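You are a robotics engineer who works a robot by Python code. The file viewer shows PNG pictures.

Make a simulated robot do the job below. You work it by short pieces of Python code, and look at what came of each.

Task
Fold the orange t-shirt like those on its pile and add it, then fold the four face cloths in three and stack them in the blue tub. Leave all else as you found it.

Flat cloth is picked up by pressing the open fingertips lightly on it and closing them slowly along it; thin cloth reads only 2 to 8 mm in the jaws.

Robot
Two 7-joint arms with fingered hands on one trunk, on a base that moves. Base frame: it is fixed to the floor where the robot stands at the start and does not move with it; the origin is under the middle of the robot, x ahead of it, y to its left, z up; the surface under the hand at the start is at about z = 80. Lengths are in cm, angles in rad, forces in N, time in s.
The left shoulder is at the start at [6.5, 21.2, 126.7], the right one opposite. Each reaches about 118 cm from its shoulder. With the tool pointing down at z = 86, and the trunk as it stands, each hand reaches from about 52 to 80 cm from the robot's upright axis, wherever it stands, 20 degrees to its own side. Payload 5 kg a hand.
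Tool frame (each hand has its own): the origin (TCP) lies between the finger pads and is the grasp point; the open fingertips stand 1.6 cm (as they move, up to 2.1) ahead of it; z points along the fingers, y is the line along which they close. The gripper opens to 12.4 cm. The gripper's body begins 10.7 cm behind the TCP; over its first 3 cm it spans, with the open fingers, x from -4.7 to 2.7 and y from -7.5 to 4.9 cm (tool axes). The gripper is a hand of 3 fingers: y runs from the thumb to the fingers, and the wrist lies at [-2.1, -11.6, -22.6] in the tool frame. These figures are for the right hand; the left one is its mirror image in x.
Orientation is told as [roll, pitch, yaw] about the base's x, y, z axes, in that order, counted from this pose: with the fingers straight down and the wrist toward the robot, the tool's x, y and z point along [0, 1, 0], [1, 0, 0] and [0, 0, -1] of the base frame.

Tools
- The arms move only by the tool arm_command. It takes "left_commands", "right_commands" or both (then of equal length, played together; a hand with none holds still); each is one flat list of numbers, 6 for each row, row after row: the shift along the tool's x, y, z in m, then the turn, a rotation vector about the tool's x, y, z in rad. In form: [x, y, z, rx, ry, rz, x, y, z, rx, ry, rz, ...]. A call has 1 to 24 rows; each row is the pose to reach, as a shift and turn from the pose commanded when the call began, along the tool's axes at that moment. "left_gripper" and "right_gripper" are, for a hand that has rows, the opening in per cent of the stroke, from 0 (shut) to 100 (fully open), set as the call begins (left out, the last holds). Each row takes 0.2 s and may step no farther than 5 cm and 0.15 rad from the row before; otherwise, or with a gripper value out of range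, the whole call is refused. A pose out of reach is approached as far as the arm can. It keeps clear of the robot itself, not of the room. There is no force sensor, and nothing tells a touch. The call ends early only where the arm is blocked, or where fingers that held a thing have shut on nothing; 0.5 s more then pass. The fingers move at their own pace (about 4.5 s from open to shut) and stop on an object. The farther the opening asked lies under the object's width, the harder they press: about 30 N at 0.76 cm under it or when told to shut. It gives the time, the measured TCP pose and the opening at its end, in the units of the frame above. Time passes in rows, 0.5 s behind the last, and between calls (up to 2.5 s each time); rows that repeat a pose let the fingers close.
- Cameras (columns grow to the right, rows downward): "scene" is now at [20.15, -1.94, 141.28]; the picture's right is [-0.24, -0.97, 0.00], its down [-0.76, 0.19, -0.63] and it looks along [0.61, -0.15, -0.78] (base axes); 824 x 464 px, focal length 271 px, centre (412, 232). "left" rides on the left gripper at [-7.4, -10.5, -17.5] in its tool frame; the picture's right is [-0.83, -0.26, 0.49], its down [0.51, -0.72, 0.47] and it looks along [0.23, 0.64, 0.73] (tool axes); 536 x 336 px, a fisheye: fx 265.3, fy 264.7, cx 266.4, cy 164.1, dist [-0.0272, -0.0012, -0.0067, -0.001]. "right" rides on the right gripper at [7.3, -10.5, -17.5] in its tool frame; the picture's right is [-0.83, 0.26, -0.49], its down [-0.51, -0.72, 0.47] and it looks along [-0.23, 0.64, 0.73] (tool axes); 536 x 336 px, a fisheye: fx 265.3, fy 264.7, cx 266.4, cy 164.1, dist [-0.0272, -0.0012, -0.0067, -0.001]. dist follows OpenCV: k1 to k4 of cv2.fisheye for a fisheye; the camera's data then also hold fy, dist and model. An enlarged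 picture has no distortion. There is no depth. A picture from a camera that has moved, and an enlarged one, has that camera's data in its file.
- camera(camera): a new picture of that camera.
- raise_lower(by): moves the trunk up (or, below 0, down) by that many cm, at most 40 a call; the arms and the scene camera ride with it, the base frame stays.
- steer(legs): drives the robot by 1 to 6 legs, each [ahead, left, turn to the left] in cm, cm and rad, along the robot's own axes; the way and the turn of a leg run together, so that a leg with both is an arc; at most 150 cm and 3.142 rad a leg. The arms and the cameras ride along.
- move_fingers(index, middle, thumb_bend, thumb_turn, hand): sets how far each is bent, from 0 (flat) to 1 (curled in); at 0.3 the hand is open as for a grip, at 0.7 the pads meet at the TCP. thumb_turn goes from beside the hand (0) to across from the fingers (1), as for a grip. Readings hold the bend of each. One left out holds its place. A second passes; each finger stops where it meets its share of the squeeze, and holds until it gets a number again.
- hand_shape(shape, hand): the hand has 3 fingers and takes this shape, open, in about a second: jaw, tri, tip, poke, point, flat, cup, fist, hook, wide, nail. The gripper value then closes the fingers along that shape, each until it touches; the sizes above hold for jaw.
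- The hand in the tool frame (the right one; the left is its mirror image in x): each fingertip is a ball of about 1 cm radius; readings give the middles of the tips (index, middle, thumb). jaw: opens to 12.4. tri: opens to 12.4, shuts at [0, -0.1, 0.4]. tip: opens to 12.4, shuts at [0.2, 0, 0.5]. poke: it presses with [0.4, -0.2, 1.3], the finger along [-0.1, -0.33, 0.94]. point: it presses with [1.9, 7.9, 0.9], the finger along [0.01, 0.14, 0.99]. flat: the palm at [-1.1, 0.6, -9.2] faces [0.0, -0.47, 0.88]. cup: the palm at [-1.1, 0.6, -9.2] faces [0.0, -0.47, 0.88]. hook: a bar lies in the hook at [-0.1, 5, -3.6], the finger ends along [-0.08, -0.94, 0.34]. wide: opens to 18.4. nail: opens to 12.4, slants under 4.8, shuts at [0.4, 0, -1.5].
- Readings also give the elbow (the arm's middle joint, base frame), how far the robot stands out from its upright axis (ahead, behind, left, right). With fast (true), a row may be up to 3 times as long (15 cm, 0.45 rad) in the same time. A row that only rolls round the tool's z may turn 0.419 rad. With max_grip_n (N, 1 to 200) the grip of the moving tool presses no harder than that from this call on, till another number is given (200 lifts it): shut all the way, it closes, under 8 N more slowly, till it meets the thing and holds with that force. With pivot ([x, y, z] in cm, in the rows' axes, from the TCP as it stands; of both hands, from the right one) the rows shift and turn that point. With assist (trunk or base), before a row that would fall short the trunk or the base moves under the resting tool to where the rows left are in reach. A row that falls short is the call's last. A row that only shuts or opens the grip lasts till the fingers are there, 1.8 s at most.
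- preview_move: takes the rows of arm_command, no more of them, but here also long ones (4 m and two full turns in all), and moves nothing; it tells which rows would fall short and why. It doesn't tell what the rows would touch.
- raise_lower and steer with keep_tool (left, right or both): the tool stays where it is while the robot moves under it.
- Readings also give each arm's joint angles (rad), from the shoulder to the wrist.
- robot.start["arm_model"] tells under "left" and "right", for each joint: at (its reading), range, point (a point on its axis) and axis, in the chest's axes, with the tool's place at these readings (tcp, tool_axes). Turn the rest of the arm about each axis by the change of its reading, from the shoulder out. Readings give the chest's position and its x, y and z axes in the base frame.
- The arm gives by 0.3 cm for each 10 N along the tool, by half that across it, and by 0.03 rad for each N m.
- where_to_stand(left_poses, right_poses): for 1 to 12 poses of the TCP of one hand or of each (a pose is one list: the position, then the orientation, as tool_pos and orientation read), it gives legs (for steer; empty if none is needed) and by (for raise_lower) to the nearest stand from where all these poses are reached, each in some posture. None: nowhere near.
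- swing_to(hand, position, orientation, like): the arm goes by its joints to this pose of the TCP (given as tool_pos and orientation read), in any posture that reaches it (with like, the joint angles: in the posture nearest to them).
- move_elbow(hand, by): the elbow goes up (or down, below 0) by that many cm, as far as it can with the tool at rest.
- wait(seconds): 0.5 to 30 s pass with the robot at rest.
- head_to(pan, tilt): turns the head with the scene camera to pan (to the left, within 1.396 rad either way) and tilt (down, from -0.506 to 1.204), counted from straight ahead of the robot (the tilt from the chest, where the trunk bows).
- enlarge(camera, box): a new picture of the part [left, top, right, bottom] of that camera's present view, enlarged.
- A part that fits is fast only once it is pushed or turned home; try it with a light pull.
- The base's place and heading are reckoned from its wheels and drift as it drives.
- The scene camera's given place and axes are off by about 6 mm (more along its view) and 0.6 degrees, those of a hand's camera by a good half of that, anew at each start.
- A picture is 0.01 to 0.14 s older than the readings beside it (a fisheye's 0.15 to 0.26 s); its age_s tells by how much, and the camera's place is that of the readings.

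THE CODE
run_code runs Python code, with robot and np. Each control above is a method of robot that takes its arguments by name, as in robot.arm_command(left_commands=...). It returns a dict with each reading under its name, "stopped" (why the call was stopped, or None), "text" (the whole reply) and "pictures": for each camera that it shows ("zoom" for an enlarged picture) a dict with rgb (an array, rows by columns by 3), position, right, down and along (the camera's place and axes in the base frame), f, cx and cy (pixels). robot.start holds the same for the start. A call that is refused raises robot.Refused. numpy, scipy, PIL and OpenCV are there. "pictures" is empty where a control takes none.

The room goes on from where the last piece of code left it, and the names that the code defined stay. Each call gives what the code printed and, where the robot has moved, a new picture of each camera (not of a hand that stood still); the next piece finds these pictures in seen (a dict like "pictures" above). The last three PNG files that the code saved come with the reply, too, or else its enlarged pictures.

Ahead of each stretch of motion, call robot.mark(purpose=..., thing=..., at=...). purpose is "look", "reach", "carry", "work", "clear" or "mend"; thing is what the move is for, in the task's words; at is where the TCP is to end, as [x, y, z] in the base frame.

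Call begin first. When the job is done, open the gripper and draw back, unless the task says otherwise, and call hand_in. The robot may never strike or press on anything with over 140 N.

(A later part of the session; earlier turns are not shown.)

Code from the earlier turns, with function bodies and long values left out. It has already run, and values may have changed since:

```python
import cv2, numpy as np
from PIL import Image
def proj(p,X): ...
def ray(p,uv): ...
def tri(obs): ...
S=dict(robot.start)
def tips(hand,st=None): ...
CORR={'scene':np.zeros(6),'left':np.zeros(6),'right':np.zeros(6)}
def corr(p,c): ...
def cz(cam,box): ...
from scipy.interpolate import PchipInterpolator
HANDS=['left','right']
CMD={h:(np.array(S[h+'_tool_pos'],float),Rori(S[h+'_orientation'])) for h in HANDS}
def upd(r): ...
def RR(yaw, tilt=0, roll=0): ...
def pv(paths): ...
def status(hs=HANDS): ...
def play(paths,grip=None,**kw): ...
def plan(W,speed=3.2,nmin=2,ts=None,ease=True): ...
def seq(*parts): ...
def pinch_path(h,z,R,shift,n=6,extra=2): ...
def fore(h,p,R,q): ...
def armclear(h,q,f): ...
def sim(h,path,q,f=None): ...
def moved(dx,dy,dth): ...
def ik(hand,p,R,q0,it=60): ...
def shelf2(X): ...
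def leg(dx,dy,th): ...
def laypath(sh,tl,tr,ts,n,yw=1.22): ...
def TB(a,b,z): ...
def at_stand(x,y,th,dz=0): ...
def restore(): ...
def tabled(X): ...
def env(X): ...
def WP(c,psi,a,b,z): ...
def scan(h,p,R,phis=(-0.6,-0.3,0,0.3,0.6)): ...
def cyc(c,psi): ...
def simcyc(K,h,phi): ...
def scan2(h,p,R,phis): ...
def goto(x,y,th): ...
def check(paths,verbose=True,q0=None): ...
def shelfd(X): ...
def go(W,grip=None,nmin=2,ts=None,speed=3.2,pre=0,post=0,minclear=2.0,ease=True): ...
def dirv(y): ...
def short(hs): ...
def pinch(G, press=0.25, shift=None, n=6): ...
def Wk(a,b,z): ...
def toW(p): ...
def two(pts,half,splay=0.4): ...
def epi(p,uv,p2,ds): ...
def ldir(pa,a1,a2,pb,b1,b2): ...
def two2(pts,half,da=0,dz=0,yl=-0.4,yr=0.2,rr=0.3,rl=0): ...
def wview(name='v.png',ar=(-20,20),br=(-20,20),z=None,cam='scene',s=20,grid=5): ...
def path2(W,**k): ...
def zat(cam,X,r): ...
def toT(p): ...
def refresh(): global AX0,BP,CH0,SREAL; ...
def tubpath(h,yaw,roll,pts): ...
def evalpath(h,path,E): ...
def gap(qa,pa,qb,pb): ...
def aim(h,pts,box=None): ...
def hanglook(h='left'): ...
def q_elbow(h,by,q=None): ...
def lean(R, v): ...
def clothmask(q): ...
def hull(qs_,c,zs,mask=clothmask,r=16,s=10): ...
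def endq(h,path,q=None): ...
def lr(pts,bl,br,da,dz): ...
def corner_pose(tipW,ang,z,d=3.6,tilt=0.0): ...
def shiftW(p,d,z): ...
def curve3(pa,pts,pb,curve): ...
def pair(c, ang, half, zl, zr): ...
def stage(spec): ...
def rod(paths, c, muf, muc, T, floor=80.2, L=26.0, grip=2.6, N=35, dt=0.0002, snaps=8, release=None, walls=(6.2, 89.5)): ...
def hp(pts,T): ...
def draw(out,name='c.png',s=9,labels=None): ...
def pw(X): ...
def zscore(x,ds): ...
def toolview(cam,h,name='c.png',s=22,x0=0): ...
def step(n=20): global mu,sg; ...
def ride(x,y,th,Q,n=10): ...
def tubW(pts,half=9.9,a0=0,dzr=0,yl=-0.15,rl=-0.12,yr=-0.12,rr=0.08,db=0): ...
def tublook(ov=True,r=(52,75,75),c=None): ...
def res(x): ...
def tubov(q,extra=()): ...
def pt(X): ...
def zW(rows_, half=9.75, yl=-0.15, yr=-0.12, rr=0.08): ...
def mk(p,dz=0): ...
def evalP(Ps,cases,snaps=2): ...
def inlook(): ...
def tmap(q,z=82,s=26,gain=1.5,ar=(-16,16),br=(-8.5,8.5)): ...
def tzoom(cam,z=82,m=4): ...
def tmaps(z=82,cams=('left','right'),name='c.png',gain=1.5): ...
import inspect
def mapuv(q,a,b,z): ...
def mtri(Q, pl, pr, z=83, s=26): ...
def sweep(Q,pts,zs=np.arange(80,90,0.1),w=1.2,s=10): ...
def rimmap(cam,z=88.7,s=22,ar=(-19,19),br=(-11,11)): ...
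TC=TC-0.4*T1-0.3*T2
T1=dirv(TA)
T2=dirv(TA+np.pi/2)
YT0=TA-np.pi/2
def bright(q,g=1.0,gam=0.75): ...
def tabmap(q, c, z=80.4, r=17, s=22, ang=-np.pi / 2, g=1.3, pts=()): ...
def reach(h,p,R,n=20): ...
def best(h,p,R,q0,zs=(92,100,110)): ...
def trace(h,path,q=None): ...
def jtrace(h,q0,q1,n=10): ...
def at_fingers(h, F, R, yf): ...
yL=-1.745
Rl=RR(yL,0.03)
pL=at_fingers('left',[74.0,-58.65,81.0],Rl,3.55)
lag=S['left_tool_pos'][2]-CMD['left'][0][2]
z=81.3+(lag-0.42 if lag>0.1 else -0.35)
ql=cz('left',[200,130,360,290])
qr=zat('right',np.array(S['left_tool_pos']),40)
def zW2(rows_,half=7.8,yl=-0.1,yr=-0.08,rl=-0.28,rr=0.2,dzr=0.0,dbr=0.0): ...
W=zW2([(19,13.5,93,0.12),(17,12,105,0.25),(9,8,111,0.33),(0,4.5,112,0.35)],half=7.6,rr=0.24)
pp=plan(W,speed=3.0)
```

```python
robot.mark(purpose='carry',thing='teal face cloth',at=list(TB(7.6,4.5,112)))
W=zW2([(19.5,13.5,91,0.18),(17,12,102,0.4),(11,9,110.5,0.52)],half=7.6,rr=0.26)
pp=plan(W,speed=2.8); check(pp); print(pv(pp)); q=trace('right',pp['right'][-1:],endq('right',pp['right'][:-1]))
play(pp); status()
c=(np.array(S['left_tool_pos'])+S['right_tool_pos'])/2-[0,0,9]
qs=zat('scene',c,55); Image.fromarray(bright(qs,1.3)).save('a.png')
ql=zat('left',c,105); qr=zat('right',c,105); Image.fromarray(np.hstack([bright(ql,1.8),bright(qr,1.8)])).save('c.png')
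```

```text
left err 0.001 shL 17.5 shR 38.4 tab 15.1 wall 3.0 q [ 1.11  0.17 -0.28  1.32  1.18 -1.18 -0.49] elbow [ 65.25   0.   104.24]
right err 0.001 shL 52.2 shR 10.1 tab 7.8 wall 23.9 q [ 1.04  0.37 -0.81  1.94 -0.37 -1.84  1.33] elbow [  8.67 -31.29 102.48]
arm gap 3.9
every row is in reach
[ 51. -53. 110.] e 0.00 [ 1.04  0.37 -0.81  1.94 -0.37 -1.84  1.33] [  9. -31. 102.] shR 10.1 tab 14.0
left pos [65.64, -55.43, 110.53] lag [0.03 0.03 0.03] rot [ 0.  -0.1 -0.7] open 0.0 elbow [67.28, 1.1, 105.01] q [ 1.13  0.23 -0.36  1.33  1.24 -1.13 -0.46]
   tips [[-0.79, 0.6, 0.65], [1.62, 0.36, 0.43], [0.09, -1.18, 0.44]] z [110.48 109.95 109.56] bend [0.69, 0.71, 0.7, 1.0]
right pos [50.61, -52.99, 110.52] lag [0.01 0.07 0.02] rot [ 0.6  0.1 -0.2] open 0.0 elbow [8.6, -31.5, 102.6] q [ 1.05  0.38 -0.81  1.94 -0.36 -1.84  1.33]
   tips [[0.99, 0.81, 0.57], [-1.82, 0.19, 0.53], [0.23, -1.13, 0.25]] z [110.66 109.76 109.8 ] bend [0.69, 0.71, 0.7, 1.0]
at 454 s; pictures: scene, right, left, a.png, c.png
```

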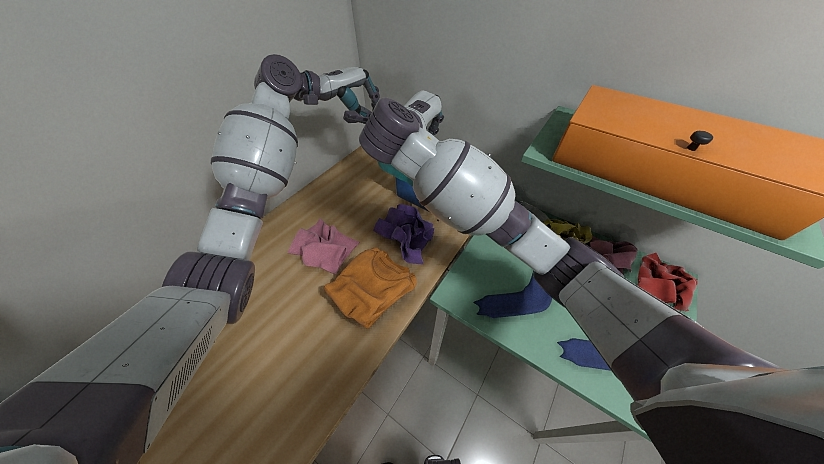

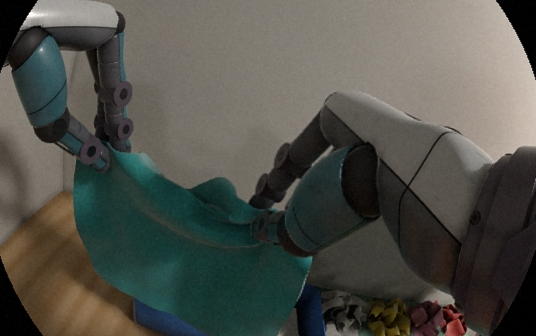

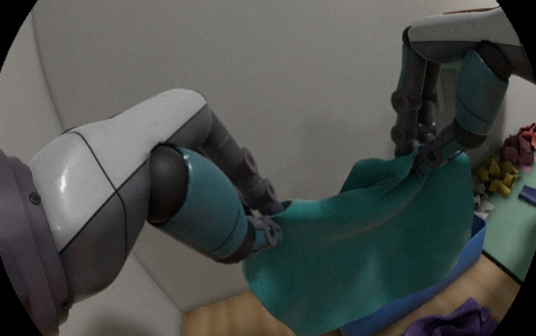

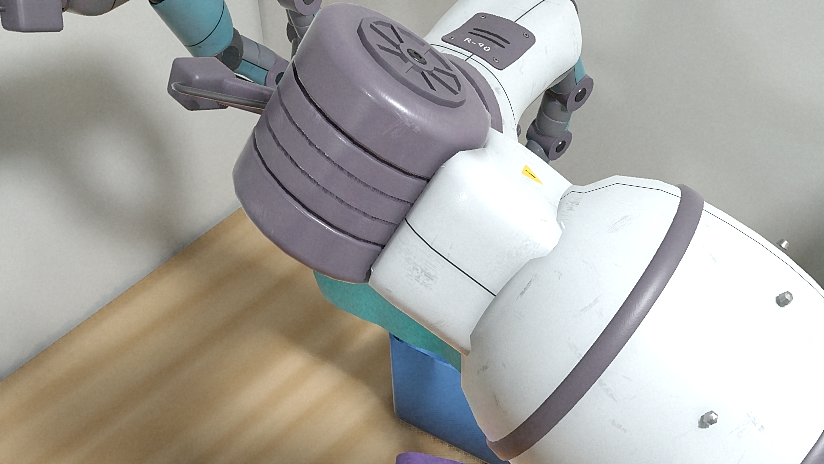

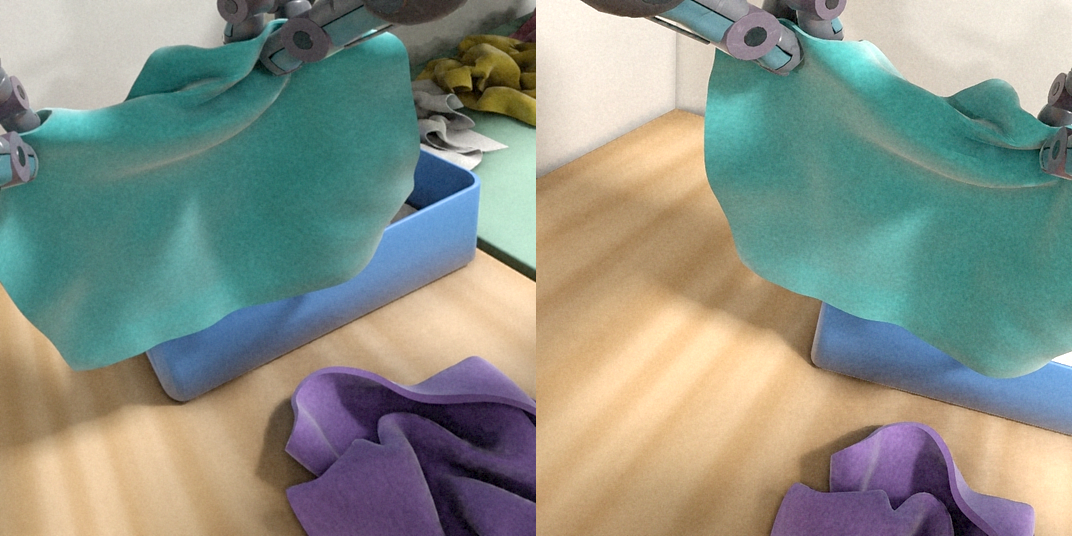

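```python
def tealmask(q):
    hsv=cv2.cvtColor(np.ascontiguousarray(bright(q,1.8)),cv2.COLOR_RGB2HSV); return ((hsv[...,0]>72)&(hsv[...,0]<93)&(hsv[...,1]>50)).astype(np.uint8)
def thull(qs_,mask,zs,ar=(-6,28),br=(-2,16),s=12):
    out=[]; ms=[mask(q) for q in qs_]
    for z in zs:
        A,B=np.meshgrid(np.arange(ar[1],ar[0],-1/s),np.arange(br[0],br[1],1/s)); X=np.concatenate([TC+A[...,None]*T1+B[...,None]*T2,np.full(A.shape+(1,),z)],-1); im=np.zeros(A.shape+(3,),np.uint8)
        for i,(q,m) in enumerate(zip(qs_,ms)):
            uv=proj(q,X).astype(np.float32); im[...,i]=cv2.remap(m,uv[...,0],uv[...,1],cv2.INTER_NEAREST,borderValue=0)*200
        for a in range(int(np.ceil(ar[0]/5))*5,int(ar[1]),5): k=int((ar[1]-a)*s); im[:,k]=90; cv2.putText(im,str(a),(k+2,10),0,0.35,(255,255,255),1)
        for b in range(int(np.ceil(br[0]/5))*5,int(br[1]),5): k=int((b-br[0])*s); im[k,:]=90; cv2.putText(im,str(b),(0,k),0,0.35,(255,255,255),1)
        cv2.putText(im,str(z),(im.shape[1]-40,im.shape[0]-5),0,0.5,(255,255,255),1); out.append(im)
    return out
pl=corr(robot.camera(camera='left')['pictures']['left'],CORR['left']); pr=corr(robot.camera(camera='right')['pictures']['right'],CORR['right'])
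o=thull([pl,pr],tealmask,[89,90,91,92,94,97,100,103,106]); Image.fromarray(np.vstack([np.hstack(o[i:i+3]) for i in (0,3,6)])).save('b.png')
def vmap(q,b,ar=(-6,28),zr=(86,114),s=18,g=1.8):
    A,Z=np.meshgrid(np.arange(ar[1],ar[0],-1/s),np.arange(zr[1],zr[0],-1/s)); X=np.concatenate([TC+A[...,None]*T1+b*T2,Z[...,None]],-1); uv=proj(q,X).astype(np.float32)
    im=cv2.remap(bright(q,g),uv[...,0]-.5,uv[...,1]-.5,cv2.INTER_CUBIC); im0=im.copy()
    for a in range(int(np.ceil(ar[0]/5))*5,int(ar[1])+1,5): k=int((ar[1]-a)*s); cv2.line(im,(k,0),(k,im.shape[0]),(255,255,255),1); cv2.putText(im0,str(a),(k+2,12),0,0.4,(255,255,0),1)
    for z in range(int(np.ceil(zr[0]/5))*5,int(zr[1])+1,5): k=int((zr[1]-z)*s); cv2.line(im,(0,k),(im.shape[1],k),(255,255,255),1); cv2.putText(im0,str(z),(0,k-2),0,0.4,(255,255,0),1)
    return cv2.addWeighted(im,0.2,im0,0.8,0)
Image.fromarray(np.hstack([vmap(q,8.5) for q in (pl,pr)])).save('a.png')
print(pt(pl['position']),pt(pr['position']))
```

```text
[ 18.1  26.8 121.5] [  7.5  27.4 121.3]
at 457 s; pictures: b.png, a.png
```

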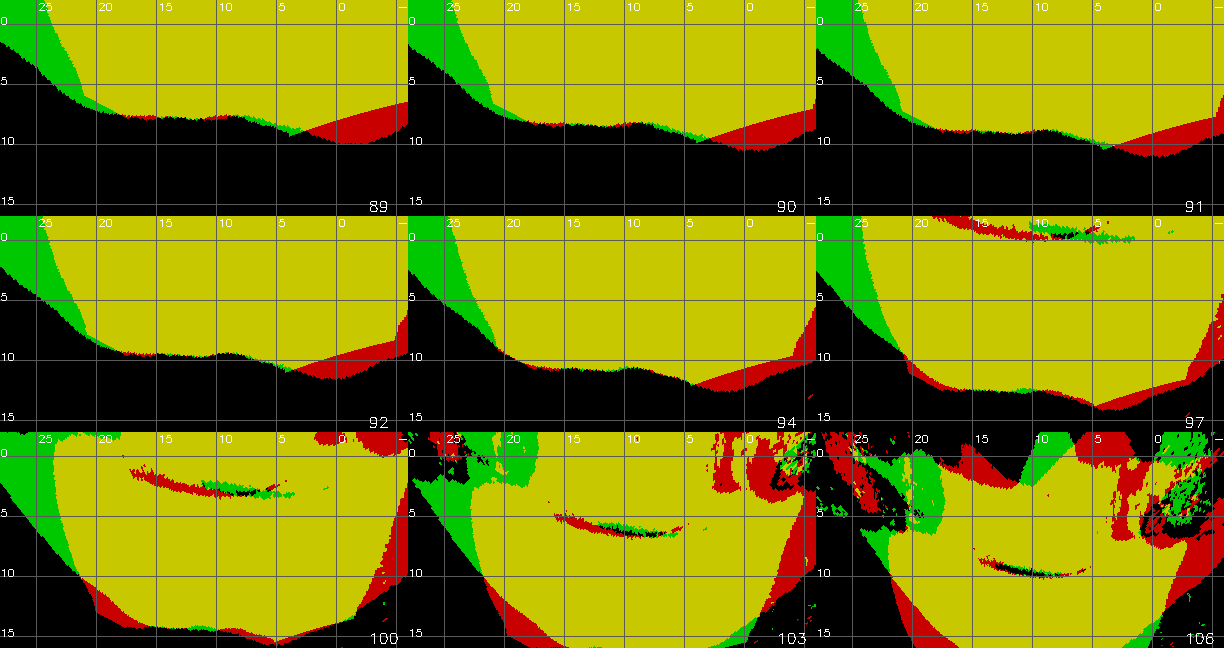

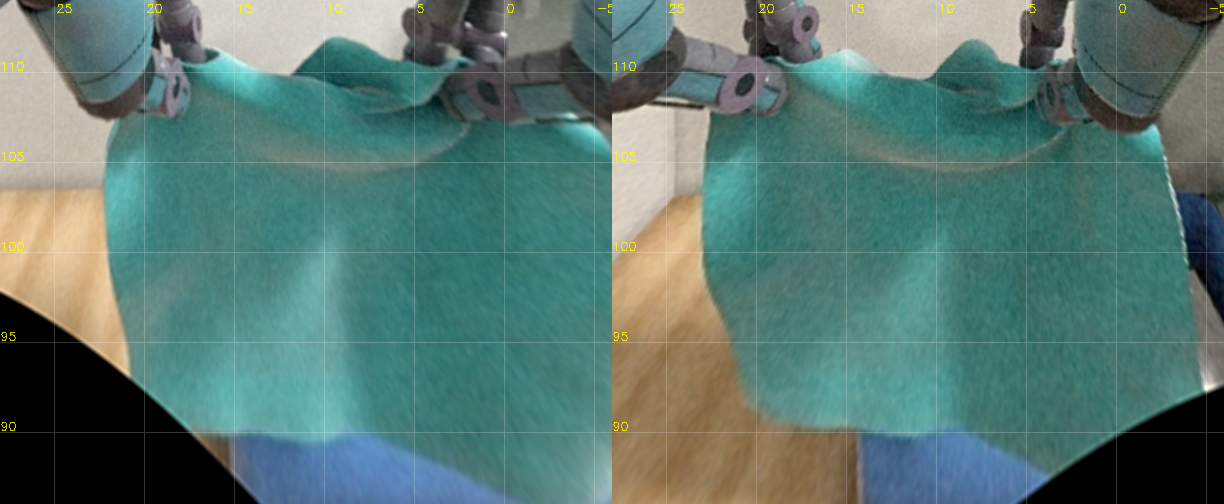

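```python
ql=zat('left',c,112); qr=zat('right',c,112); Image.fromarray(np.hstack([bright(ql,1.8),bright(qr,1.8)])).save('c.png')
Image.fromarray(np.hstack([bright(pl,1.8),bright(pr,1.8)])).save('b.png')
qs=zat('scene',c-[0,0,6],40); Image.fromarray(bright(qs,1.3)).save('a.png')
```

```text
at 457 s; pictures: c.png, b.png, a.png
```

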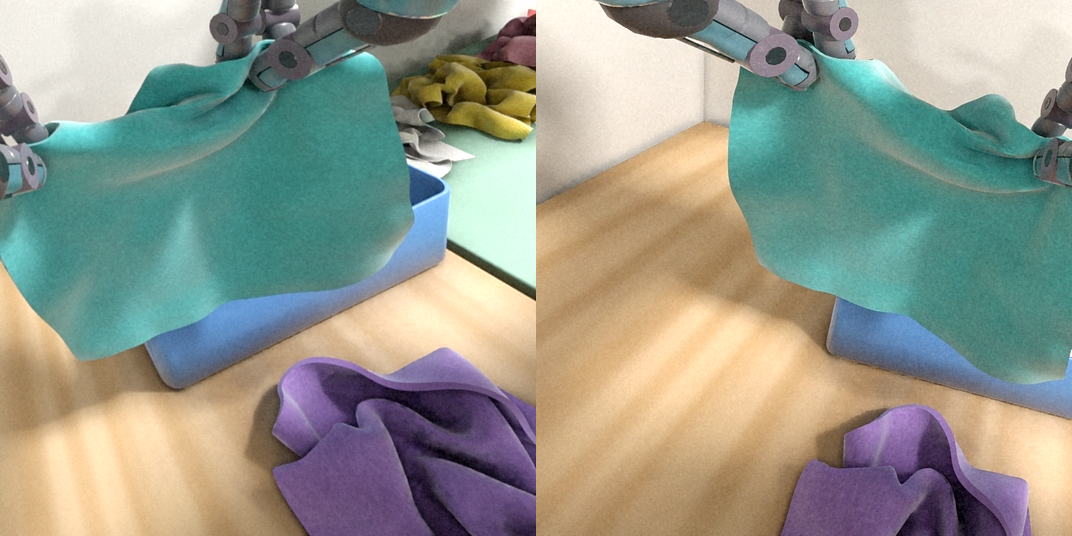

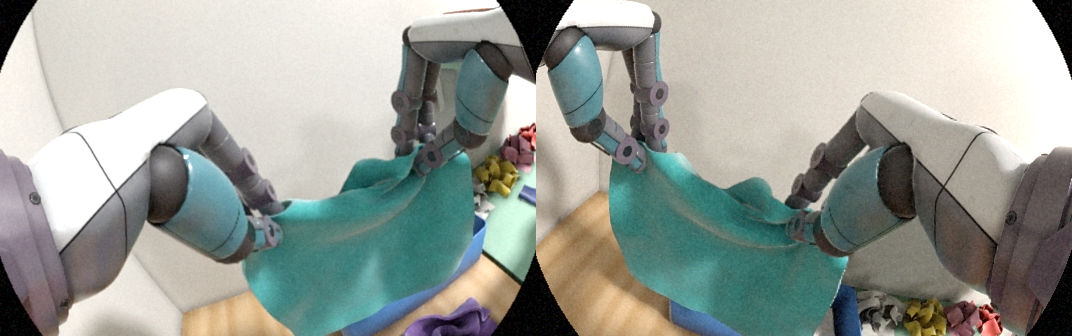

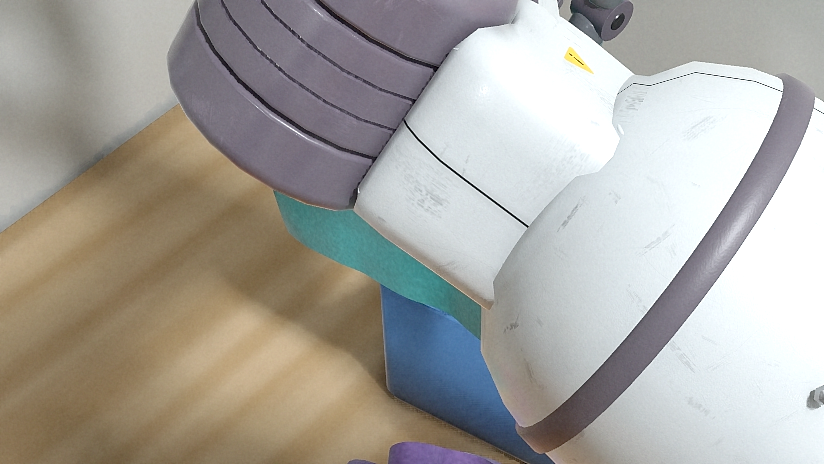

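```python
def outline(q,mask):
    m=cv2.morphologyEx(mask(q),cv2.MORPH_OPEN,np.ones((3,3),np.uint8)); cs,_=cv2.findContours(m,cv2.RETR_EXTERNAL,cv2.CHAIN_APPROX_NONE); return max(cs,key=cv2.contourArea)[:,0,:].astype(float)+.5
qs=zat('scene',c-[0,0,6],40)
def edge3(qa,pts,qb,Cb,zr=(84,112)):
    out=[]
    for uv in pts:
        o,d=ray(qa,uv); ts=np.linspace((zr[1]-o[2])/d[2],(zr[0]-o[2])/d[2],400); X=o+ts[:,None]*d; u=proj(qb,X)
        from scipy.spatial import cKDTree
        dd,_=cKDTree(Cb).query(u); idx=[i for i in range(1,399) if dd[i]<=dd[i-1] and dd[i]<dd[i+1] and dd[i]<1.2]
        keep=[]; [keep.append(i) for i in idx if not keep or i-keep[-1]>8]
        print(uv,[tuple(pt(X[i])) for i in keep])
Cr=outline(qr,tealmask)
edge3(ql,[(20,270),(45,315),(78,358),(145,343),(185,323),(225,302),(290,292),(345,288),(380,268),(413,222)],qr,Cr)
print(pt(tri([(ql,(78,358)),(qr,(226,262))])[0]),tri([(ql,(78,358)),(qr,(226,262))])[1])
print(pt(tri([(ql,(345,288)),(qr,(499,383))])[0]),tri([(ql,(345,288)),(qr,(499,383))])[1])
```

```text
(20, 270) [(np.float64(21.0), np.float64(10.9), np.float64(104.8))]
(45, 315) [(np.float64(20.9), np.float64(10.3), np.float64(100.0))]
(78, 358) [(np.float64(20.5), np.float64(7.7), np.float64(90.9)), (np.float64(20.6), np.float64(7.2), np.float64(90.1))]
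(145, 343) [(np.float64(15.8), np.float64(12.1), np.float64(96.6)), (np.float64(15.7), np.float64(11.0), np.float64(94.7)), (np.float64(15.6), np.float64(10.5), np.float64(93.8)), (np.float64(15.5), np.float64(9.8), np.float64(92.6))]
(185, 323) [(np.float64(14.4), np.float64(16.1), np.float64(103.4)), (np.float64(13.3), np.float64(12.9), np.float64(98.0)), (np.float64(13.1), np.float64(12.4), np.float64(97.1)), (np.float64(13.0), np.float64(11.9), np.float64(96.2)), (np.float64(12.8), np.float64(11.5), np.float64(95.5)), (np.float64(12.7), np.float64(11.0), np.float64(94.7)), (np.float64(11.4), np.float64(7.2), np.float64(88.4)), (np.float64(11.2), np.float64(6.7), np.float64(87.5)), (np.float64(11.0), np.float64(6.2), np.float64(86.7)), (np.float64(10.9), np.float64(5.7), np.float64(85.8)), (np.float64(10.7), np.float64(5.3), np.float64(85.1))]
(225, 302) [(np.float64(13.5), np.float64(18.2), np.float64(107.0)), (np.float64(9.3), np.float64(10.5), np.float64(94.0)), (np.float64(9.1), np.float64(10.1), np.float64(93.4)), (np.float64(8.9), np.float64(9.6), np.float64(92.6)), (np.float64(8.7), np.float64(9.2), np.float64(91.9)), (np.float64(8.5), np.float64(8.8), np.float64(91.3)), (np.float64(8.2), np.float64(8.3), np.float64(90.5))]
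(290, 292) [(np.float64(5.2), np.float64(11.5), np.float64(93.8)), (np.float64(4.9), np.float64(11.2), np.float64(93.2))]
(345, 288) [(np.float64(2.2), np.float64(12.7), np.float64(93.9)), (np.float64(1.7), np.float64(12.2), np.float64(92.9)), (np.float64(1.2), np.float64(11.7), np.float64(92.0)), (np.float64(0.8), np.float64(11.4), np.float64(91.4)), (np.float64(0.4), np.float64(11.0), np.float64(90.7)), (np.float64(-0.0), np.float64(10.7), np.float64(90.0)), (np.float64(-0.9), np.float64(9.9), np.float64(88.4)), (np.float64(-1.7), np.float64(9.2), np.float64(87.0))]
(380, 268) [(np.float64(4.5), np.float64(16.5), np.float64(101.5)), (np.float64(0.2), np.float64(13.2), np.float64(95.2)), (np.float64(-0.5), np.float64(12.6), np.float64(94.0)), (np.float64(-1.1), np.float64(12.2), np.float64(93.3))]
(413, 222) [(np.float64(-1.2), np.float64(13.9), np.float64(98.9))]
[20.5  8.  91.3] [0.03, 0.03]
[-5.6  5.5 80.4] [0.29, 0.29]
at 457 s; pictures: 990_zoom.png
```

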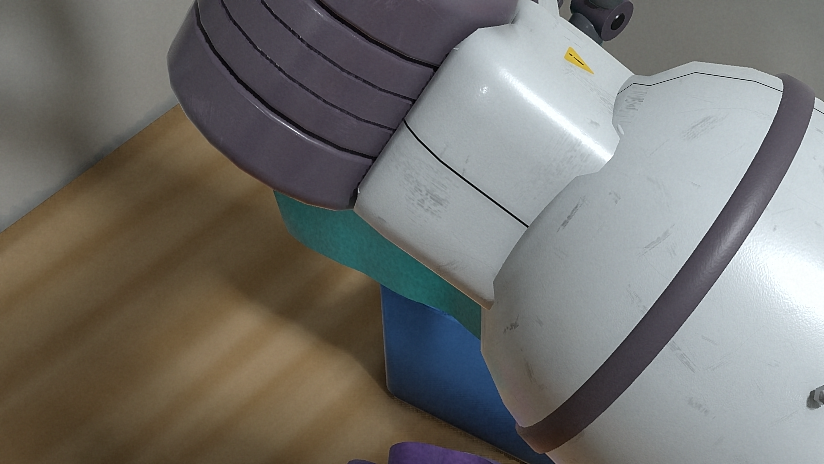

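```python
import time
def rod2(paths,c,muf,muc,T,release,floor=82.7,L=26.,grip=6.4,grip2=2.3,N=35,dt=2.5e-4,snaps=8,walls=(6.6,88.7),sg=1):
    # ridge pinch: body on the +b side (sg=1), tip flap on the -b side; thumb = circle behind the grip
    Bn=len(paths); ds=L/(N-1); m=ds/981; ig=int(round(grip/ds)); i2=int(round(grip2/ds)); th=0.45
    B_=lambda v:np.broadcast_to(np.array(v,float),(Bn,))[:,None]; c=B_(c); muf=B_(muf); muc=B_(muc); fl=B_(floor)
    ts=np.arange(0,T,dt); H=np.array([f(ts) for f in paths]); H=H[...,0]+1j*H[...,1]
    I=np.arange(N); mid=(ig+i2)/2; x0=np.where(I>mid,0.3*sg-1j*(I-ig)*ds,-0.3*sg+1j*(I-i2)*ds).astype(complex)
    x=H[:,:1]+x0; v=np.zeros_like(x); out=[]; bi=np.arange(Bn)[:,None]; hold_=np.arange(i2,ig+1)
    far=np.abs(I[:,None]-(I[None,:-1]+0.5))<2.2; sn=set((np.linspace(0,len(ts)-1,snaps)).astype(int))
    def fr(n,fn,vr,mu): vt=(vr*np.conj(1j*n)).real; return n*fn-1j*n*mu*fn*vt/np.sqrt(vt*vt+0.25)
    for k,t in enumerate(ts):
        e=np.diff(x,axis=1); l=np.abs(e); u=e/l; F=np.zeros_like(x)-1j*ds-v*m*6
        fs=(900*(l-ds)+0.15*(np.diff(v,axis=1)*np.conj(u)).real)*u; F[:,:-1]+=fs; F[:,1:]-=fs
        M=c**3*np.angle(u[:,1:]/u[:,:-1])/ds; g1=1j*u[:,:-1]/l[:,:-1]*M; g2=1j*u[:,1:]/l[:,1:]*M
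        F[:,:-2]-=g1; F[:,1:-1]+=g1+g2; F[:,2:]-=g2
        F+=fr(1j,200*np.maximum(fl+th/2-x.imag,0),v,muf)
        for s in(1,-1):
            d=x-(s*(walls[0]+0.2)+1j*np.minimum(x.imag,walls[1])); a=np.abs(d)+1e-9; F+=fr(d/a,200*np.maximum(0.2+th/2-a,0),v,0.3)
        op=np.clip((t-release)/0.6,0,1)*1.3; vh=(H[:,k:k+1]-H[:,max(k-1,0):max(k-1,0)+1])/dt
        for s in(1,-1):
            C=H[:,k:k+1]+s*(1.55+op)-0.4j; d=x-C; dirn=np.exp(1j*(np.pi/2-s*0.5)); d=d-np.clip((d*np.conj(dirn)).real,0,6)*dirn; a=np.abs(d)+1e-9
            F+=fr(d/a,150*np.maximum(1+th/2-a,0),v-vh,0.8)
        if k%25==0:
            D=np.abs(x[:,:,None]-(x[:,None,:-1]+x[:,None,1:])/2); D[:,far]=99; j=D.argmin(2)
        a0=x[bi,j]; ee=e[bi,j]; s_=np.clip(((x-a0)*np.conj(ee)).real/np.abs(ee)**2,0,1); d=x-a0-s_*ee; a=np.abs(d)+1e-9; fn=100*np.maximum(th-a,0)
        if fn.any():
            f=fr(d/a,fn,v-v[bi,j],muc); F+=f; np.add.at(F,(bi+0*j,j),-f*(1-s_)); np.add.at(F,(bi+0*j,j+1),-f*s_)
        v+=F/m*dt; x=x+v*dt
        if t<release: x[:,hold_]=H[:,k:k+1]+x0[hold_]; v[:,hold_]=0
        if k in sn: out.append(x.copy())
    return np.array(out),ds
def tp(pts,ts,fl=82.7):
    f=PchipInterpolator(ts,np.array(pts,float)+[0,fl]); return lambda t:f(np.clip(t,0,ts[-1]))
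TS=[0,0.4,1.4,2.1,2.7,3.3,3.9,4.4,4.9,5.5]
PA=[[(4.6,21.3),(4.6,20.9),(-2.5,17.3),(-3.7,12.9),(-0.5,9.8),(3.2,6.6),(2.2,4.4),(2.2,4.5),(0,5.5),(-1,10)],
    [(4.6,21.3),(4.6,20.9),(-2.5,17.3),(-3.7,12.9),(-0.5,9.6),(3.0,6.0),(3.0,3.6),(3.0,3.7),(1,5),(0,10)],
    [(4.6,21.3),(4.6,20.9),(-2.5,17.3),(-3.7,12.4),(-0.5,9.0),(2.6,6.0),(1.5,4.0),(1.5,4.1),(1,6),(1,10)]]
cases=[(1.3,0.8),(1.6,0.8)]
t0=time.time(); out,ds=rod2([tp(p,TS) for p in PA for c_ in cases],[c_[0] for p in PA for c_ in cases],0.8,0.7,6.0,4.0,snaps=9,dt=2e-4); print(time.time()-t0,zscore(out[-1],ds),out[-1].real.min(1),out[-1].real.max(1))
draw(out,'c.png',s=7)
```

```text
10.737626075744629 [1.74 2.04 2.16 2.43 2.21 2.46] [-3.6  -3.78 -4.15 -4.08 -4.17 -4.09] [6.4  6.38 6.38 6.38 6.38 6.38]
at 457 s; pictures: c.png
```

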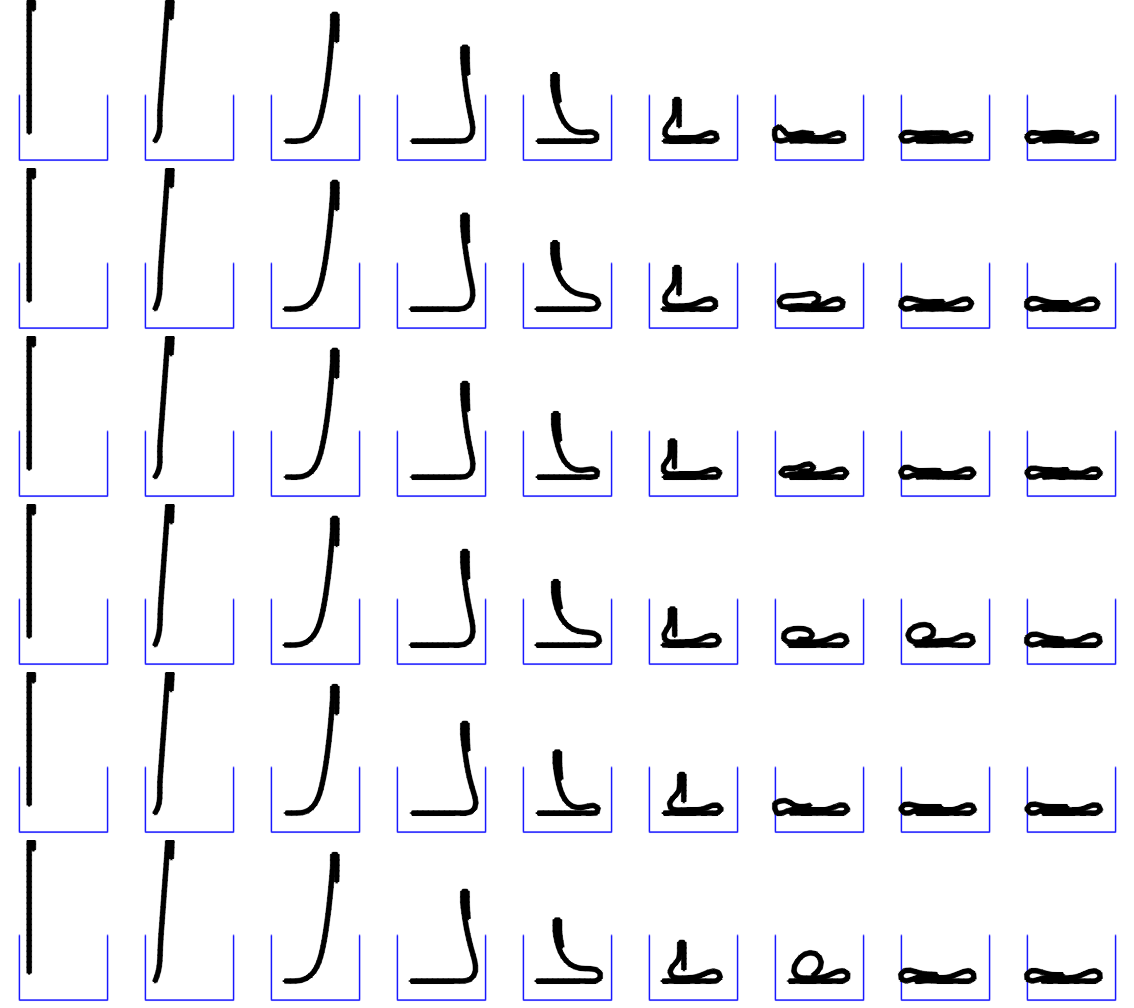

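```python
def mk2(p,dz=0):
    return [(4.6,21.3),(4.6,20.9),(-2.5,17.3+dz),(p[0],p[1]+dz),(p[2],p[3]+dz),(p[4],p[5]+dz),(p[6],p[7]),(p[6]-0.1,p[7]+0.1),(p[6]-0.5,p[7]+2),(p[6]-0.5,p[7]+7)]
cases=[(1.25,0),(1.6,0),(1.4,0.7),(1.4,-0.7)]
def ev2(Ps,snaps=2,cases=cases):
    out,ds=rod2([tp(mk2(p,c_[1]),TS) for p in Ps for c_ in cases],[c_[0] for p in Ps for c_ in cases],0.8,0.7,5.8,4.0,snaps=snaps,dt=2e-4)
    x=out[-1]; sc=zscore(x,ds)+0.3*np.abs((x.real.min(1)+x.real.max(1))/2); return sc.reshape(len(Ps),-1),out
rng=np.random.default_rng(1); mu=np.array([-3.7,12.9,-0.5,9.8,2.5,6.8,-1.8,4.0]); sd=np.array([0.6,0.8,1,0.8,1,0.8,1,0.5])
t0=time.time()
for it in range(2):
    Ps=mu+sd*rng.standard_normal((18,8)); Ps[0]=mu; Ps[:,7]=np.maximum(Ps[:,7],3.4)
    sc,out=ev2(Ps); m_=sc.mean(1)+0.5*sc.max(1); o=np.argsort(m_)[:4]
    for i in o: print(Ps[i].round(1),sc[i].round(2))
    mu=Ps[o].mean(0); sd*=0.7; print(time.time()-t0)
sc,out=ev2([mu],snaps=9); print(mu.round(1),sc); draw(out,'c.png',s=7)
```

```text
[-3.8 13.6 -0.5  9.8  1.8  7.2 -2.8  4.3] [2.33 1.61 1.45 0.93]
[-3.5 13.1 -0.5 10.2  1.8  6.7 -2.3  4.3] [0.49 2.44 1.77 1.79]
[-3.2 13.1 -2.1  8.8  3.4  7.3 -2.4  4. ] [1.79 0.76 2.61 1.32]
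[-3.2 12.9 -1.7  9.5  2.6  7.  -2.8  3.4] [0.92 2.41 2.18 1.54]
27.709569454193115
[-3.9 12.7 -1.5 10.5  1.5  7.1 -4.1  4. ] [1.25 1.12 1.43 1.4 ]
[-3.7 13.1 -1.3  9.7  2.4  7.1 -3.8  4.3] [1.62 1.4  1.89 1.49]
[-3.4 12.4 -1.2  9.6  3.   6.5 -3.   4.1] [2.32 0.43 1.94 1.34]
[-3.4 13.2 -1.2  9.6  2.4  7.1 -2.6  4. ] [1.28 2.43 1.52 1.29]
63.69656705856323
[-3.6 12.8 -1.3  9.8  2.3  7.  -3.4  4.1] [[2.47 1.32 1.75 1.38]]
at 457 s; pictures: c.png
```

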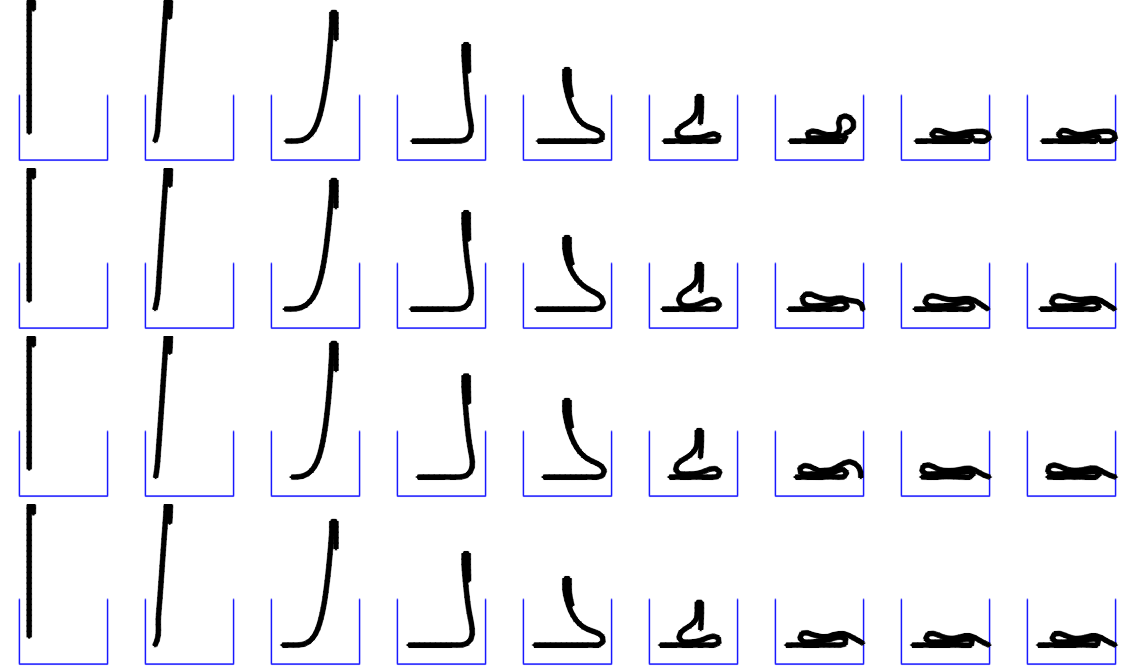

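```python
src=inspect.getsource(rod2).replace('def rod2','def rod3').replace('-v*m*6','-v*m*(6 if t<release else 25)').replace("x=H[:,:1]+x0;","x0=x0*np.exp(-0.35j*sg)*((I>=i2)&(I<=ig))+(x0+0)*(I>ig)+(I<i2)*(x0*np.exp(-0.35j*sg)); x=H[:,:1]+x0;")
exec(src)
TS3=[0,0.4,1.4,2.1,2.7,3.3,3.9,4.3,4.9,5.4,6.0]
def mk3(e1,e2,e3,dz=0): return [(4.6,21.3),(4.6,20.9),(-2.5,17.3+dz),(-3.7,12.9+dz),(-1.0,9.8+dz),(2.6,7+dz),e1,e2,(e2[0]+e3[0],e2[1]+0.2),(e2[0]+e3[0]+e3[1],e2[1]+2),(e2[0]+e3[0]+e3[1],e2[1]+7)]
V=[((-2.0,5.0),(-1.3,3.2),(0,0)),((-0.8,4.8),(-0.3,3.2),(0,0)),((-0.8,4.8),(-0.3,3.2),(-1,-1)),((0.8,4.6),(1.2,3.0),(-1.3,-2)),((-0.8,4.5),(-1.2,4.0),(0,0))]
cs=[(1.3,0),(1.6,0),(1.45,0.7),(1.45,-0.7)]
out,ds=rod3([tp(mk3(*v_,c_[1]),TS3) for v_ in V for c_ in cs],[c_[0] for v_ in V for c_ in cs],0.8,0.7,6.6,4.35,snaps=12,dt=2e-4)
print(zscore(out[-1],ds).reshape(len(V),-1).round(2)); draw(out[5:,1::4],'c.png',s=8); draw(out[5:,0::4],'b.png',s=8)
```

```text
[[1.23 1.2  1.4  1.31]
 [1.76 1.74 1.73 1.95]
 [1.69 1.69 1.72 2.11]
 [1.97 1.2  1.94 1.12]
 [1.42 1.58 1.69 1.87]]
at 457 s; pictures: c.png, b.png
```

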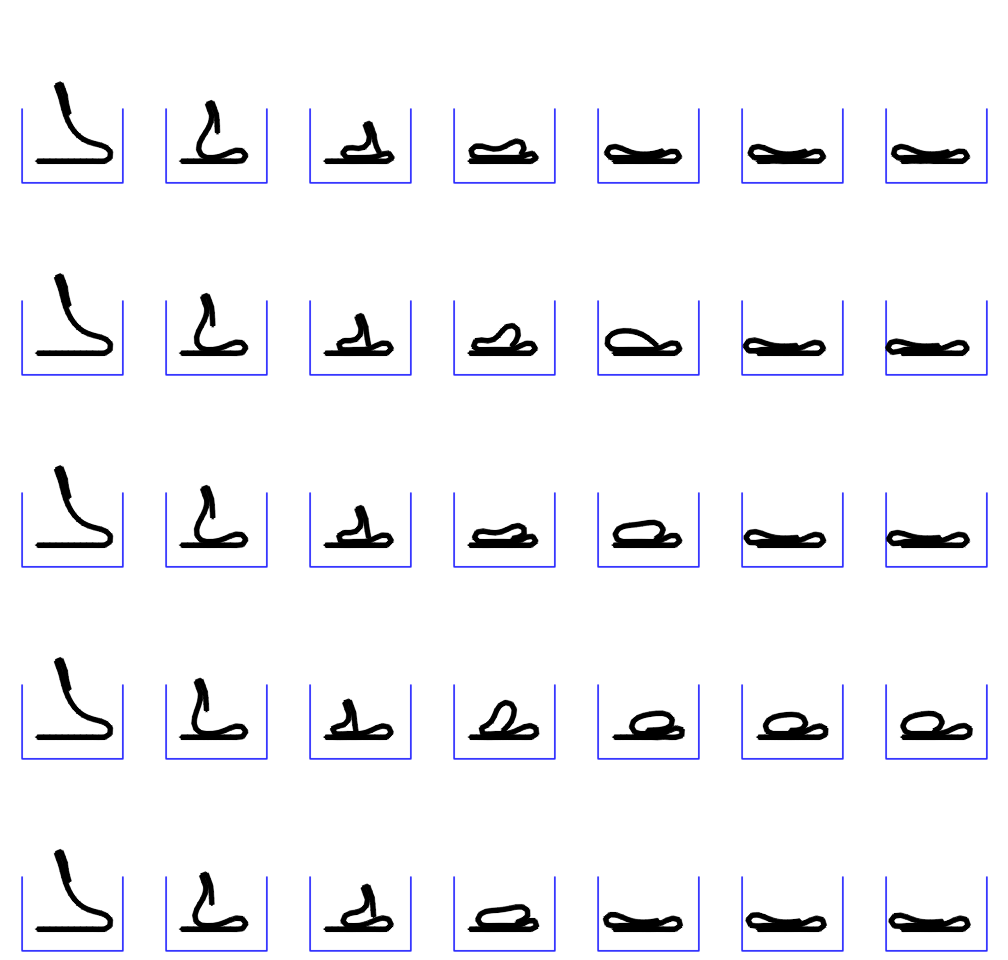

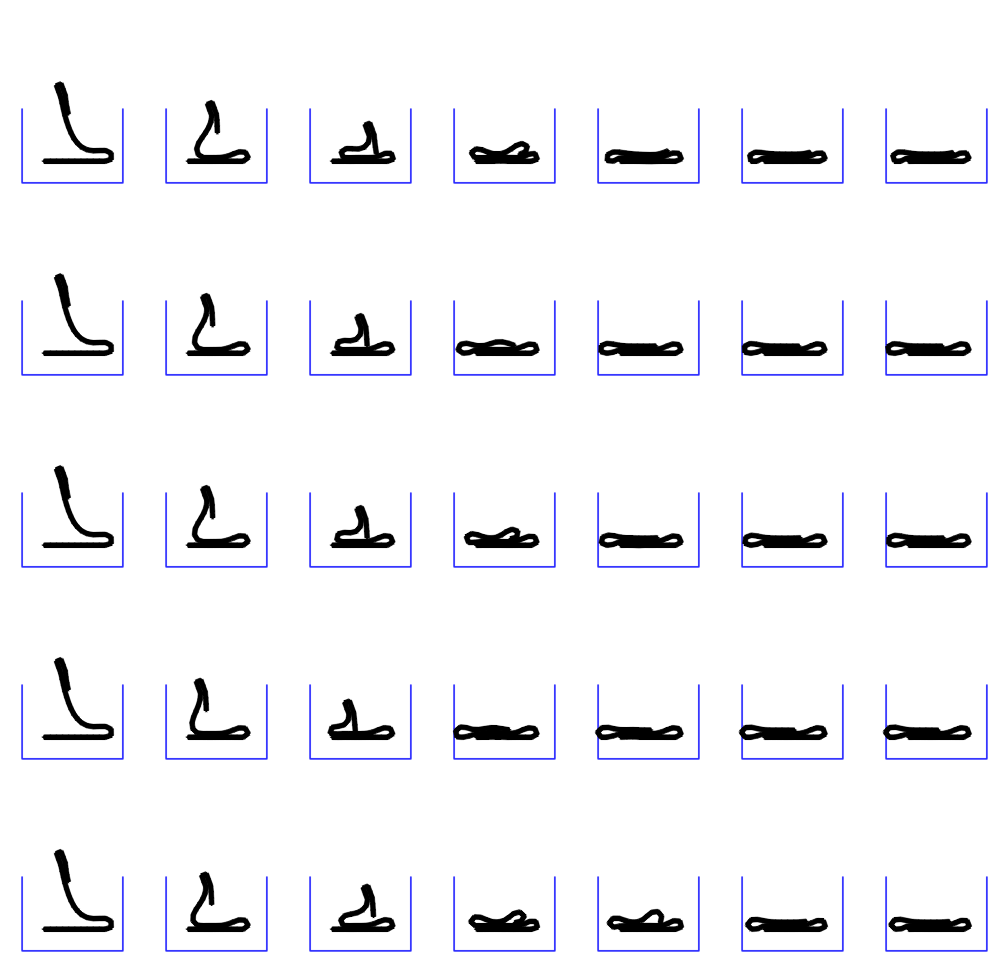

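```python
def full(Ws):
    sv=dict(CMD); out=[]
    for W_,k in Ws:
        pp=plan(W_,**k); out.append(pp)
        for h in pp: CMD[h]=pp[h][-1]
    CMD.update(sv); return out
FL=82.8; ZT_=FL+19.2
kw=dict(half=7.9,rr=0.24,rl=-0.28,dzr=0.6,dbr=-1.2)
Wa=zW2([(5,7,111.8,0.52),(1.1,4.8,110.5,0.52)],**kw)
Wb=zW2([(1.1,5.0,ZT_+1.2,0.48),(1.1,-2.3,ZT_-2.4,0.45),(1.1,-3.7,ZT_-6.8,0.42)],**kw)
Wc=zW2([(1.1,-1,ZT_-9.7,0.4),(1.1,2.6,FL+7.0,0.36),(1.1,-2.0,FL+5.0,0.38)],**{**kw,'dbr':-0.5})
P=full([(Wa,dict(speed=1.8)),(Wb,dict(speed=1.5,ts=[2.2,6.2,8])),(Wc,dict(speed=1.3))])
allp=seq(*P); check(allp); print(pv(allp)); trace('right',allp['right'][::3])
```

```text
left err 0.001 shL 17.9 shR 28.8 tab 13.9 wall 11.0 q [ 1.12 -0.02 -0.49  0.84  1.17 -0.88 -0.7 ] elbow [ 57.37  -5.77 104.1 ]
right err 0.001 shL 57.1 shR 1.5 tab 9.3 wall 9.8 q [ 0.77  0.58 -0.69  1.74 -0.24 -1.41  1.52] elbow [ -5.01 -26.79  98.52]
arm gap 4.6
every row is in reach
[ 50. -53. 111.] e 0.00 [ 1.05  0.39 -0.8   1.96 -0.35 -1.84  1.33] [  8. -32. 103.] shR 9.5 tab 14.3
[ 44. -55. 112.] e 0.00 [ 1.02  0.49 -0.73  2.04 -0.29 -1.84  1.29] [  3. -33. 103.] shR 7.6 tab 14.9
[ 40. -57. 111.] e 0.00 [ 0.96  0.58 -0.69  2.08 -0.25 -1.79  1.31] [ -2. -32. 103.] shR 6.7 tab 14.7
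[ 40. -57. 107.] e 0.00 [ 0.9   0.58 -0.7   2.05 -0.27 -1.74  1.36] [ -3. -30. 102.] shR 7.0 tab 13.2
[ 40. -57. 103.] e 0.00 [ 0.86  0.58 -0.7   2.01 -0.27 -1.68  1.4 ] [ -4. -29. 101.] shR 6.5 tab 12.2
[ 39. -63. 101.] e 0.00 [ 0.88  0.6  -0.67  1.89 -0.21 -1.56  1.4 ] [ -4. -30. 102.] shR 2.4 tab 13.1
[ 38. -65.  98.] e 0.00 [ 0.86  0.6  -0.66  1.82 -0.2  -1.49  1.42] [ -5. -30. 101.] shR 1.5 tab 12.7
[ 38. -65.  95.] e 0.00 [ 0.84  0.6  -0.67  1.79 -0.21 -1.46  1.45] [ -5. -29. 101.] shR 2.2 tab 12.1
[ 39. -62.  93.] e 0.00 [ 0.8   0.59 -0.68  1.82 -0.23 -1.48  1.47] [ -5. -28.  99.] shR 4.9 tab 10.9
[ 39. -58.  90.] e 0.00 [ 0.75  0.57 -0.7   1.85 -0.25 -1.51  1.51] [ -5. -26.  98.] shR 8.2 tab 9.3
[ 39. -62.  89.] e 0.00 [ 0.77  0.58 -0.7   1.77 -0.25 -1.43  1.52] [ -5. -27.  98.] shR 6.9 tab 9.8
at 457 s; pictures: scene
```

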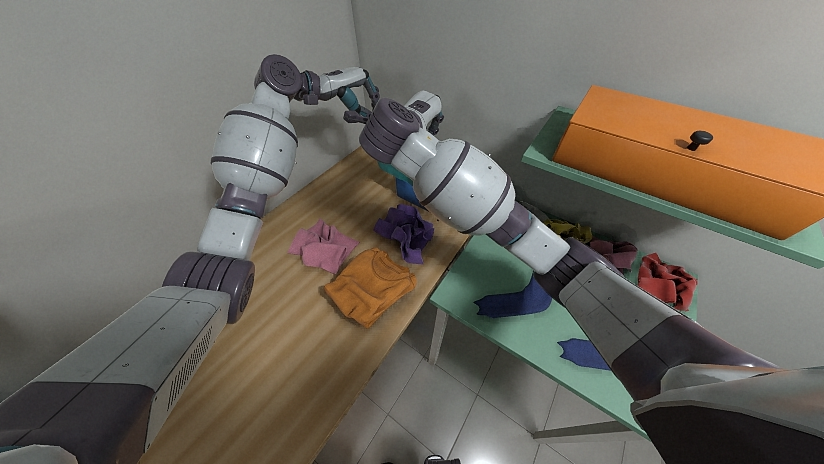

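```python
def variant(rr,by,tl=0.0,rl=-0.3,yr=-0.08):
    kw=dict(half=7.9,rr=rr,rl=rl,dzr=0.6,dbr=-1.2,yr=yr)
    Wa=zW2([(5,7,111.8,0.52),(1.1,4.8,110.5,0.54),(1.1,5.0,ZT_+3,0.52)],**kw)
    Wb=zW2([(1.1,5.0,ZT_+1.2,0.5+tl),(1.1,-2.3,ZT_-2.4,0.48+tl),(1.1,-3.7,ZT_-6.8,0.45+tl)],**kw)
    Wc=zW2([(1.1,-1,ZT_-9.7,0.4+tl/2),(1.1,2.6,FL+7.0,0.36),(1.1,-2.0,FL+5.0,0.38)],**{**kw,'dbr':-0.5})
    P=full([(Wa,dict(speed=1.8)),(Wb,dict(speed=1.5,ts=[1,5,6.8])),(Wc,dict(speed=1.3))])
    q=endq('right',P[0]['right']); q=q_elbow('right',by,q); o=[];q6=[];tb=[]
    for p,R in P[1]['right']+P[2]['right']:
        q,e=ik('right',p,R,q); o.append(armclear('right',q,shelf2)); q6.append(q[5]); tb.append(armclear('right',q,tabled))
    print(rr,by,tl,yr,'shR %.1f q6 %.2f tab %.1f'%(min(o),min(q6),min(tb))); return P
for a in [(0.24,-4),(0.16,-0.1),(0.16,-3),(0.16,-3,0.1),(0.2,-4,0.1)]: variant(*a)
P=variant(0.18,-4,0.08,rl=-0.32); check(seq(*P))
```

```text
0.24 -4 0.0 -0.08 shR 3.2 q6 -1.67 tab 5.9
0.16 -0.1 0.0 -0.08 shR 1.8 q6 -1.79 tab 9.7
0.16 -3 0.0 -0.08 shR 2.8 q6 -1.75 tab 7.0
0.16 -3 0.1 -0.08 shR 4.2 q6 -1.74 tab 7.3
0.2 -4 0.1 -0.08 shR 4.5 q6 -1.69 tab 6.3
0.18 -4 0.08 -0.08 shR 4.2 q6 -1.71 tab 6.3
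left err 0.001 shL 17.9 shR 28.9 tab 13.0 wall 11.1 q [ 1.14 -0.03 -0.47  0.8   1.21 -0.91 -0.73] elbow [ 57.33  -6.33 104.73]
right err 0.001 shL 57.0 shR 2.8 tab 9.9 wall 9.9 q [ 0.81  0.57 -0.73  1.73 -0.24 -1.47  1.49] elbow [ -4.01 -27.66  99.09]
arm gap 4.0
at 457 s; pictures: none, as the robot has not moved
```

```python
kw=dict(half=7.9,rr=0.2,rl=-0.3,dzr=0.6,dbr=-1.2)
Wa=zW2([(5,6.5,111.6,0.54),(1.1,3.8,109.8,0.56)],**kw)
go(Wa,speed=1.5); short(HANDS)
```

```text
left err 0.001 shL 17.9 shR 28.9 tab 16.0 wall 11.4 q [ 1.09  0.12 -0.42  1.37  1.15 -1.04 -0.38] elbow [ 62.55  -1.28 103.03]
right err 0.001 shL 56.9 shR 6.3 tab 14.3 wall 17.5 q [ 0.97  0.58 -0.72  2.04 -0.29 -1.79  1.3 ] elbow [ -1.66 -32.21 103.51]
arm gap 4.3
left [ 55.28 -59.06 109.81] lag 0.01 open 0.0 tips y [0.6, 0.36, -1.18] z [109.8  109.25 108.81] elbow [66.51, 0.09, 105.1]
right [ 39.5  -57.7  110.45] lag 0.05 open 0.0 tips y [0.81, 0.19, -1.13] z [110.57 109.81 109.68] elbow [-1.59, -32.11, 103.4]
at 460 s; pictures: scene, right, left
```

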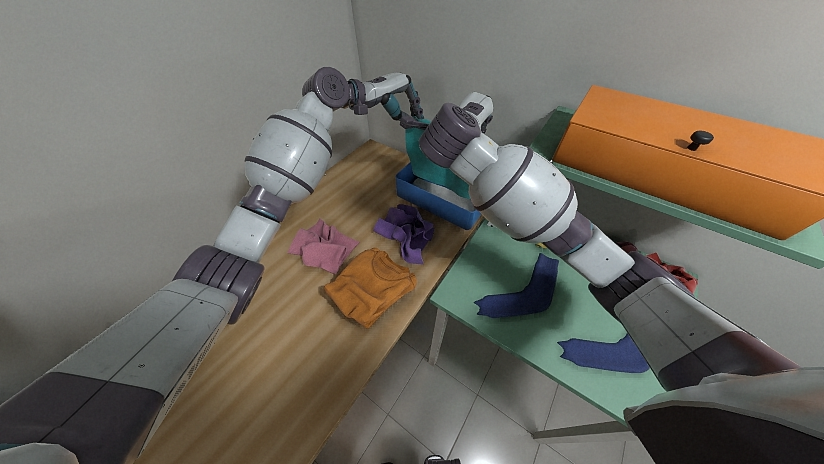

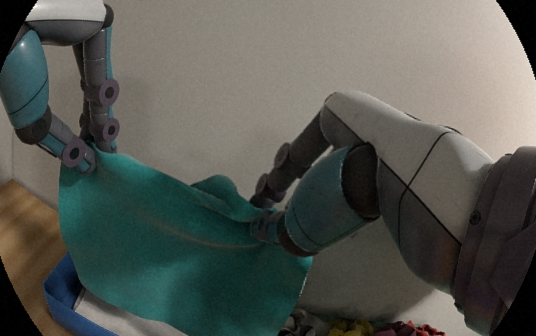

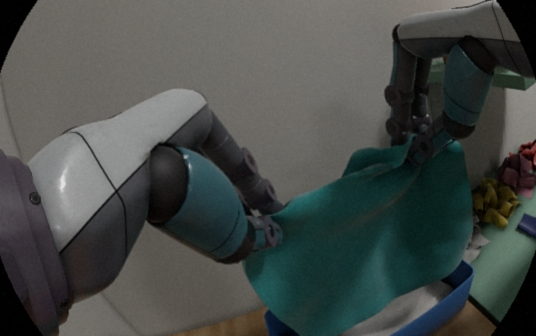

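```python
def hang2(mask,zs=(89,90,91,92)):
    c=(np.array(S['left_tool_pos'])+S['right_tool_pos'])/2-[0,0,11]
    ql=zat('left',c,112); qr=zat('right',c,112); Image.fromarray(np.hstack([bright(ql,1.8),bright(qr,1.8)])).save('c.png')
    Image.fromarray(np.vstack([np.hstack([tmap(q,z,s=18,ar=(-17,17),br=(-8,10),gain=2.0) for q in (ql,qr)]) for z in zs])).save('b.png'); return ql,qr
ql,qr=hang2(tealmask,(88.7,90.5))
```

```text
at 462 s; pictures: c.png, b.png
```

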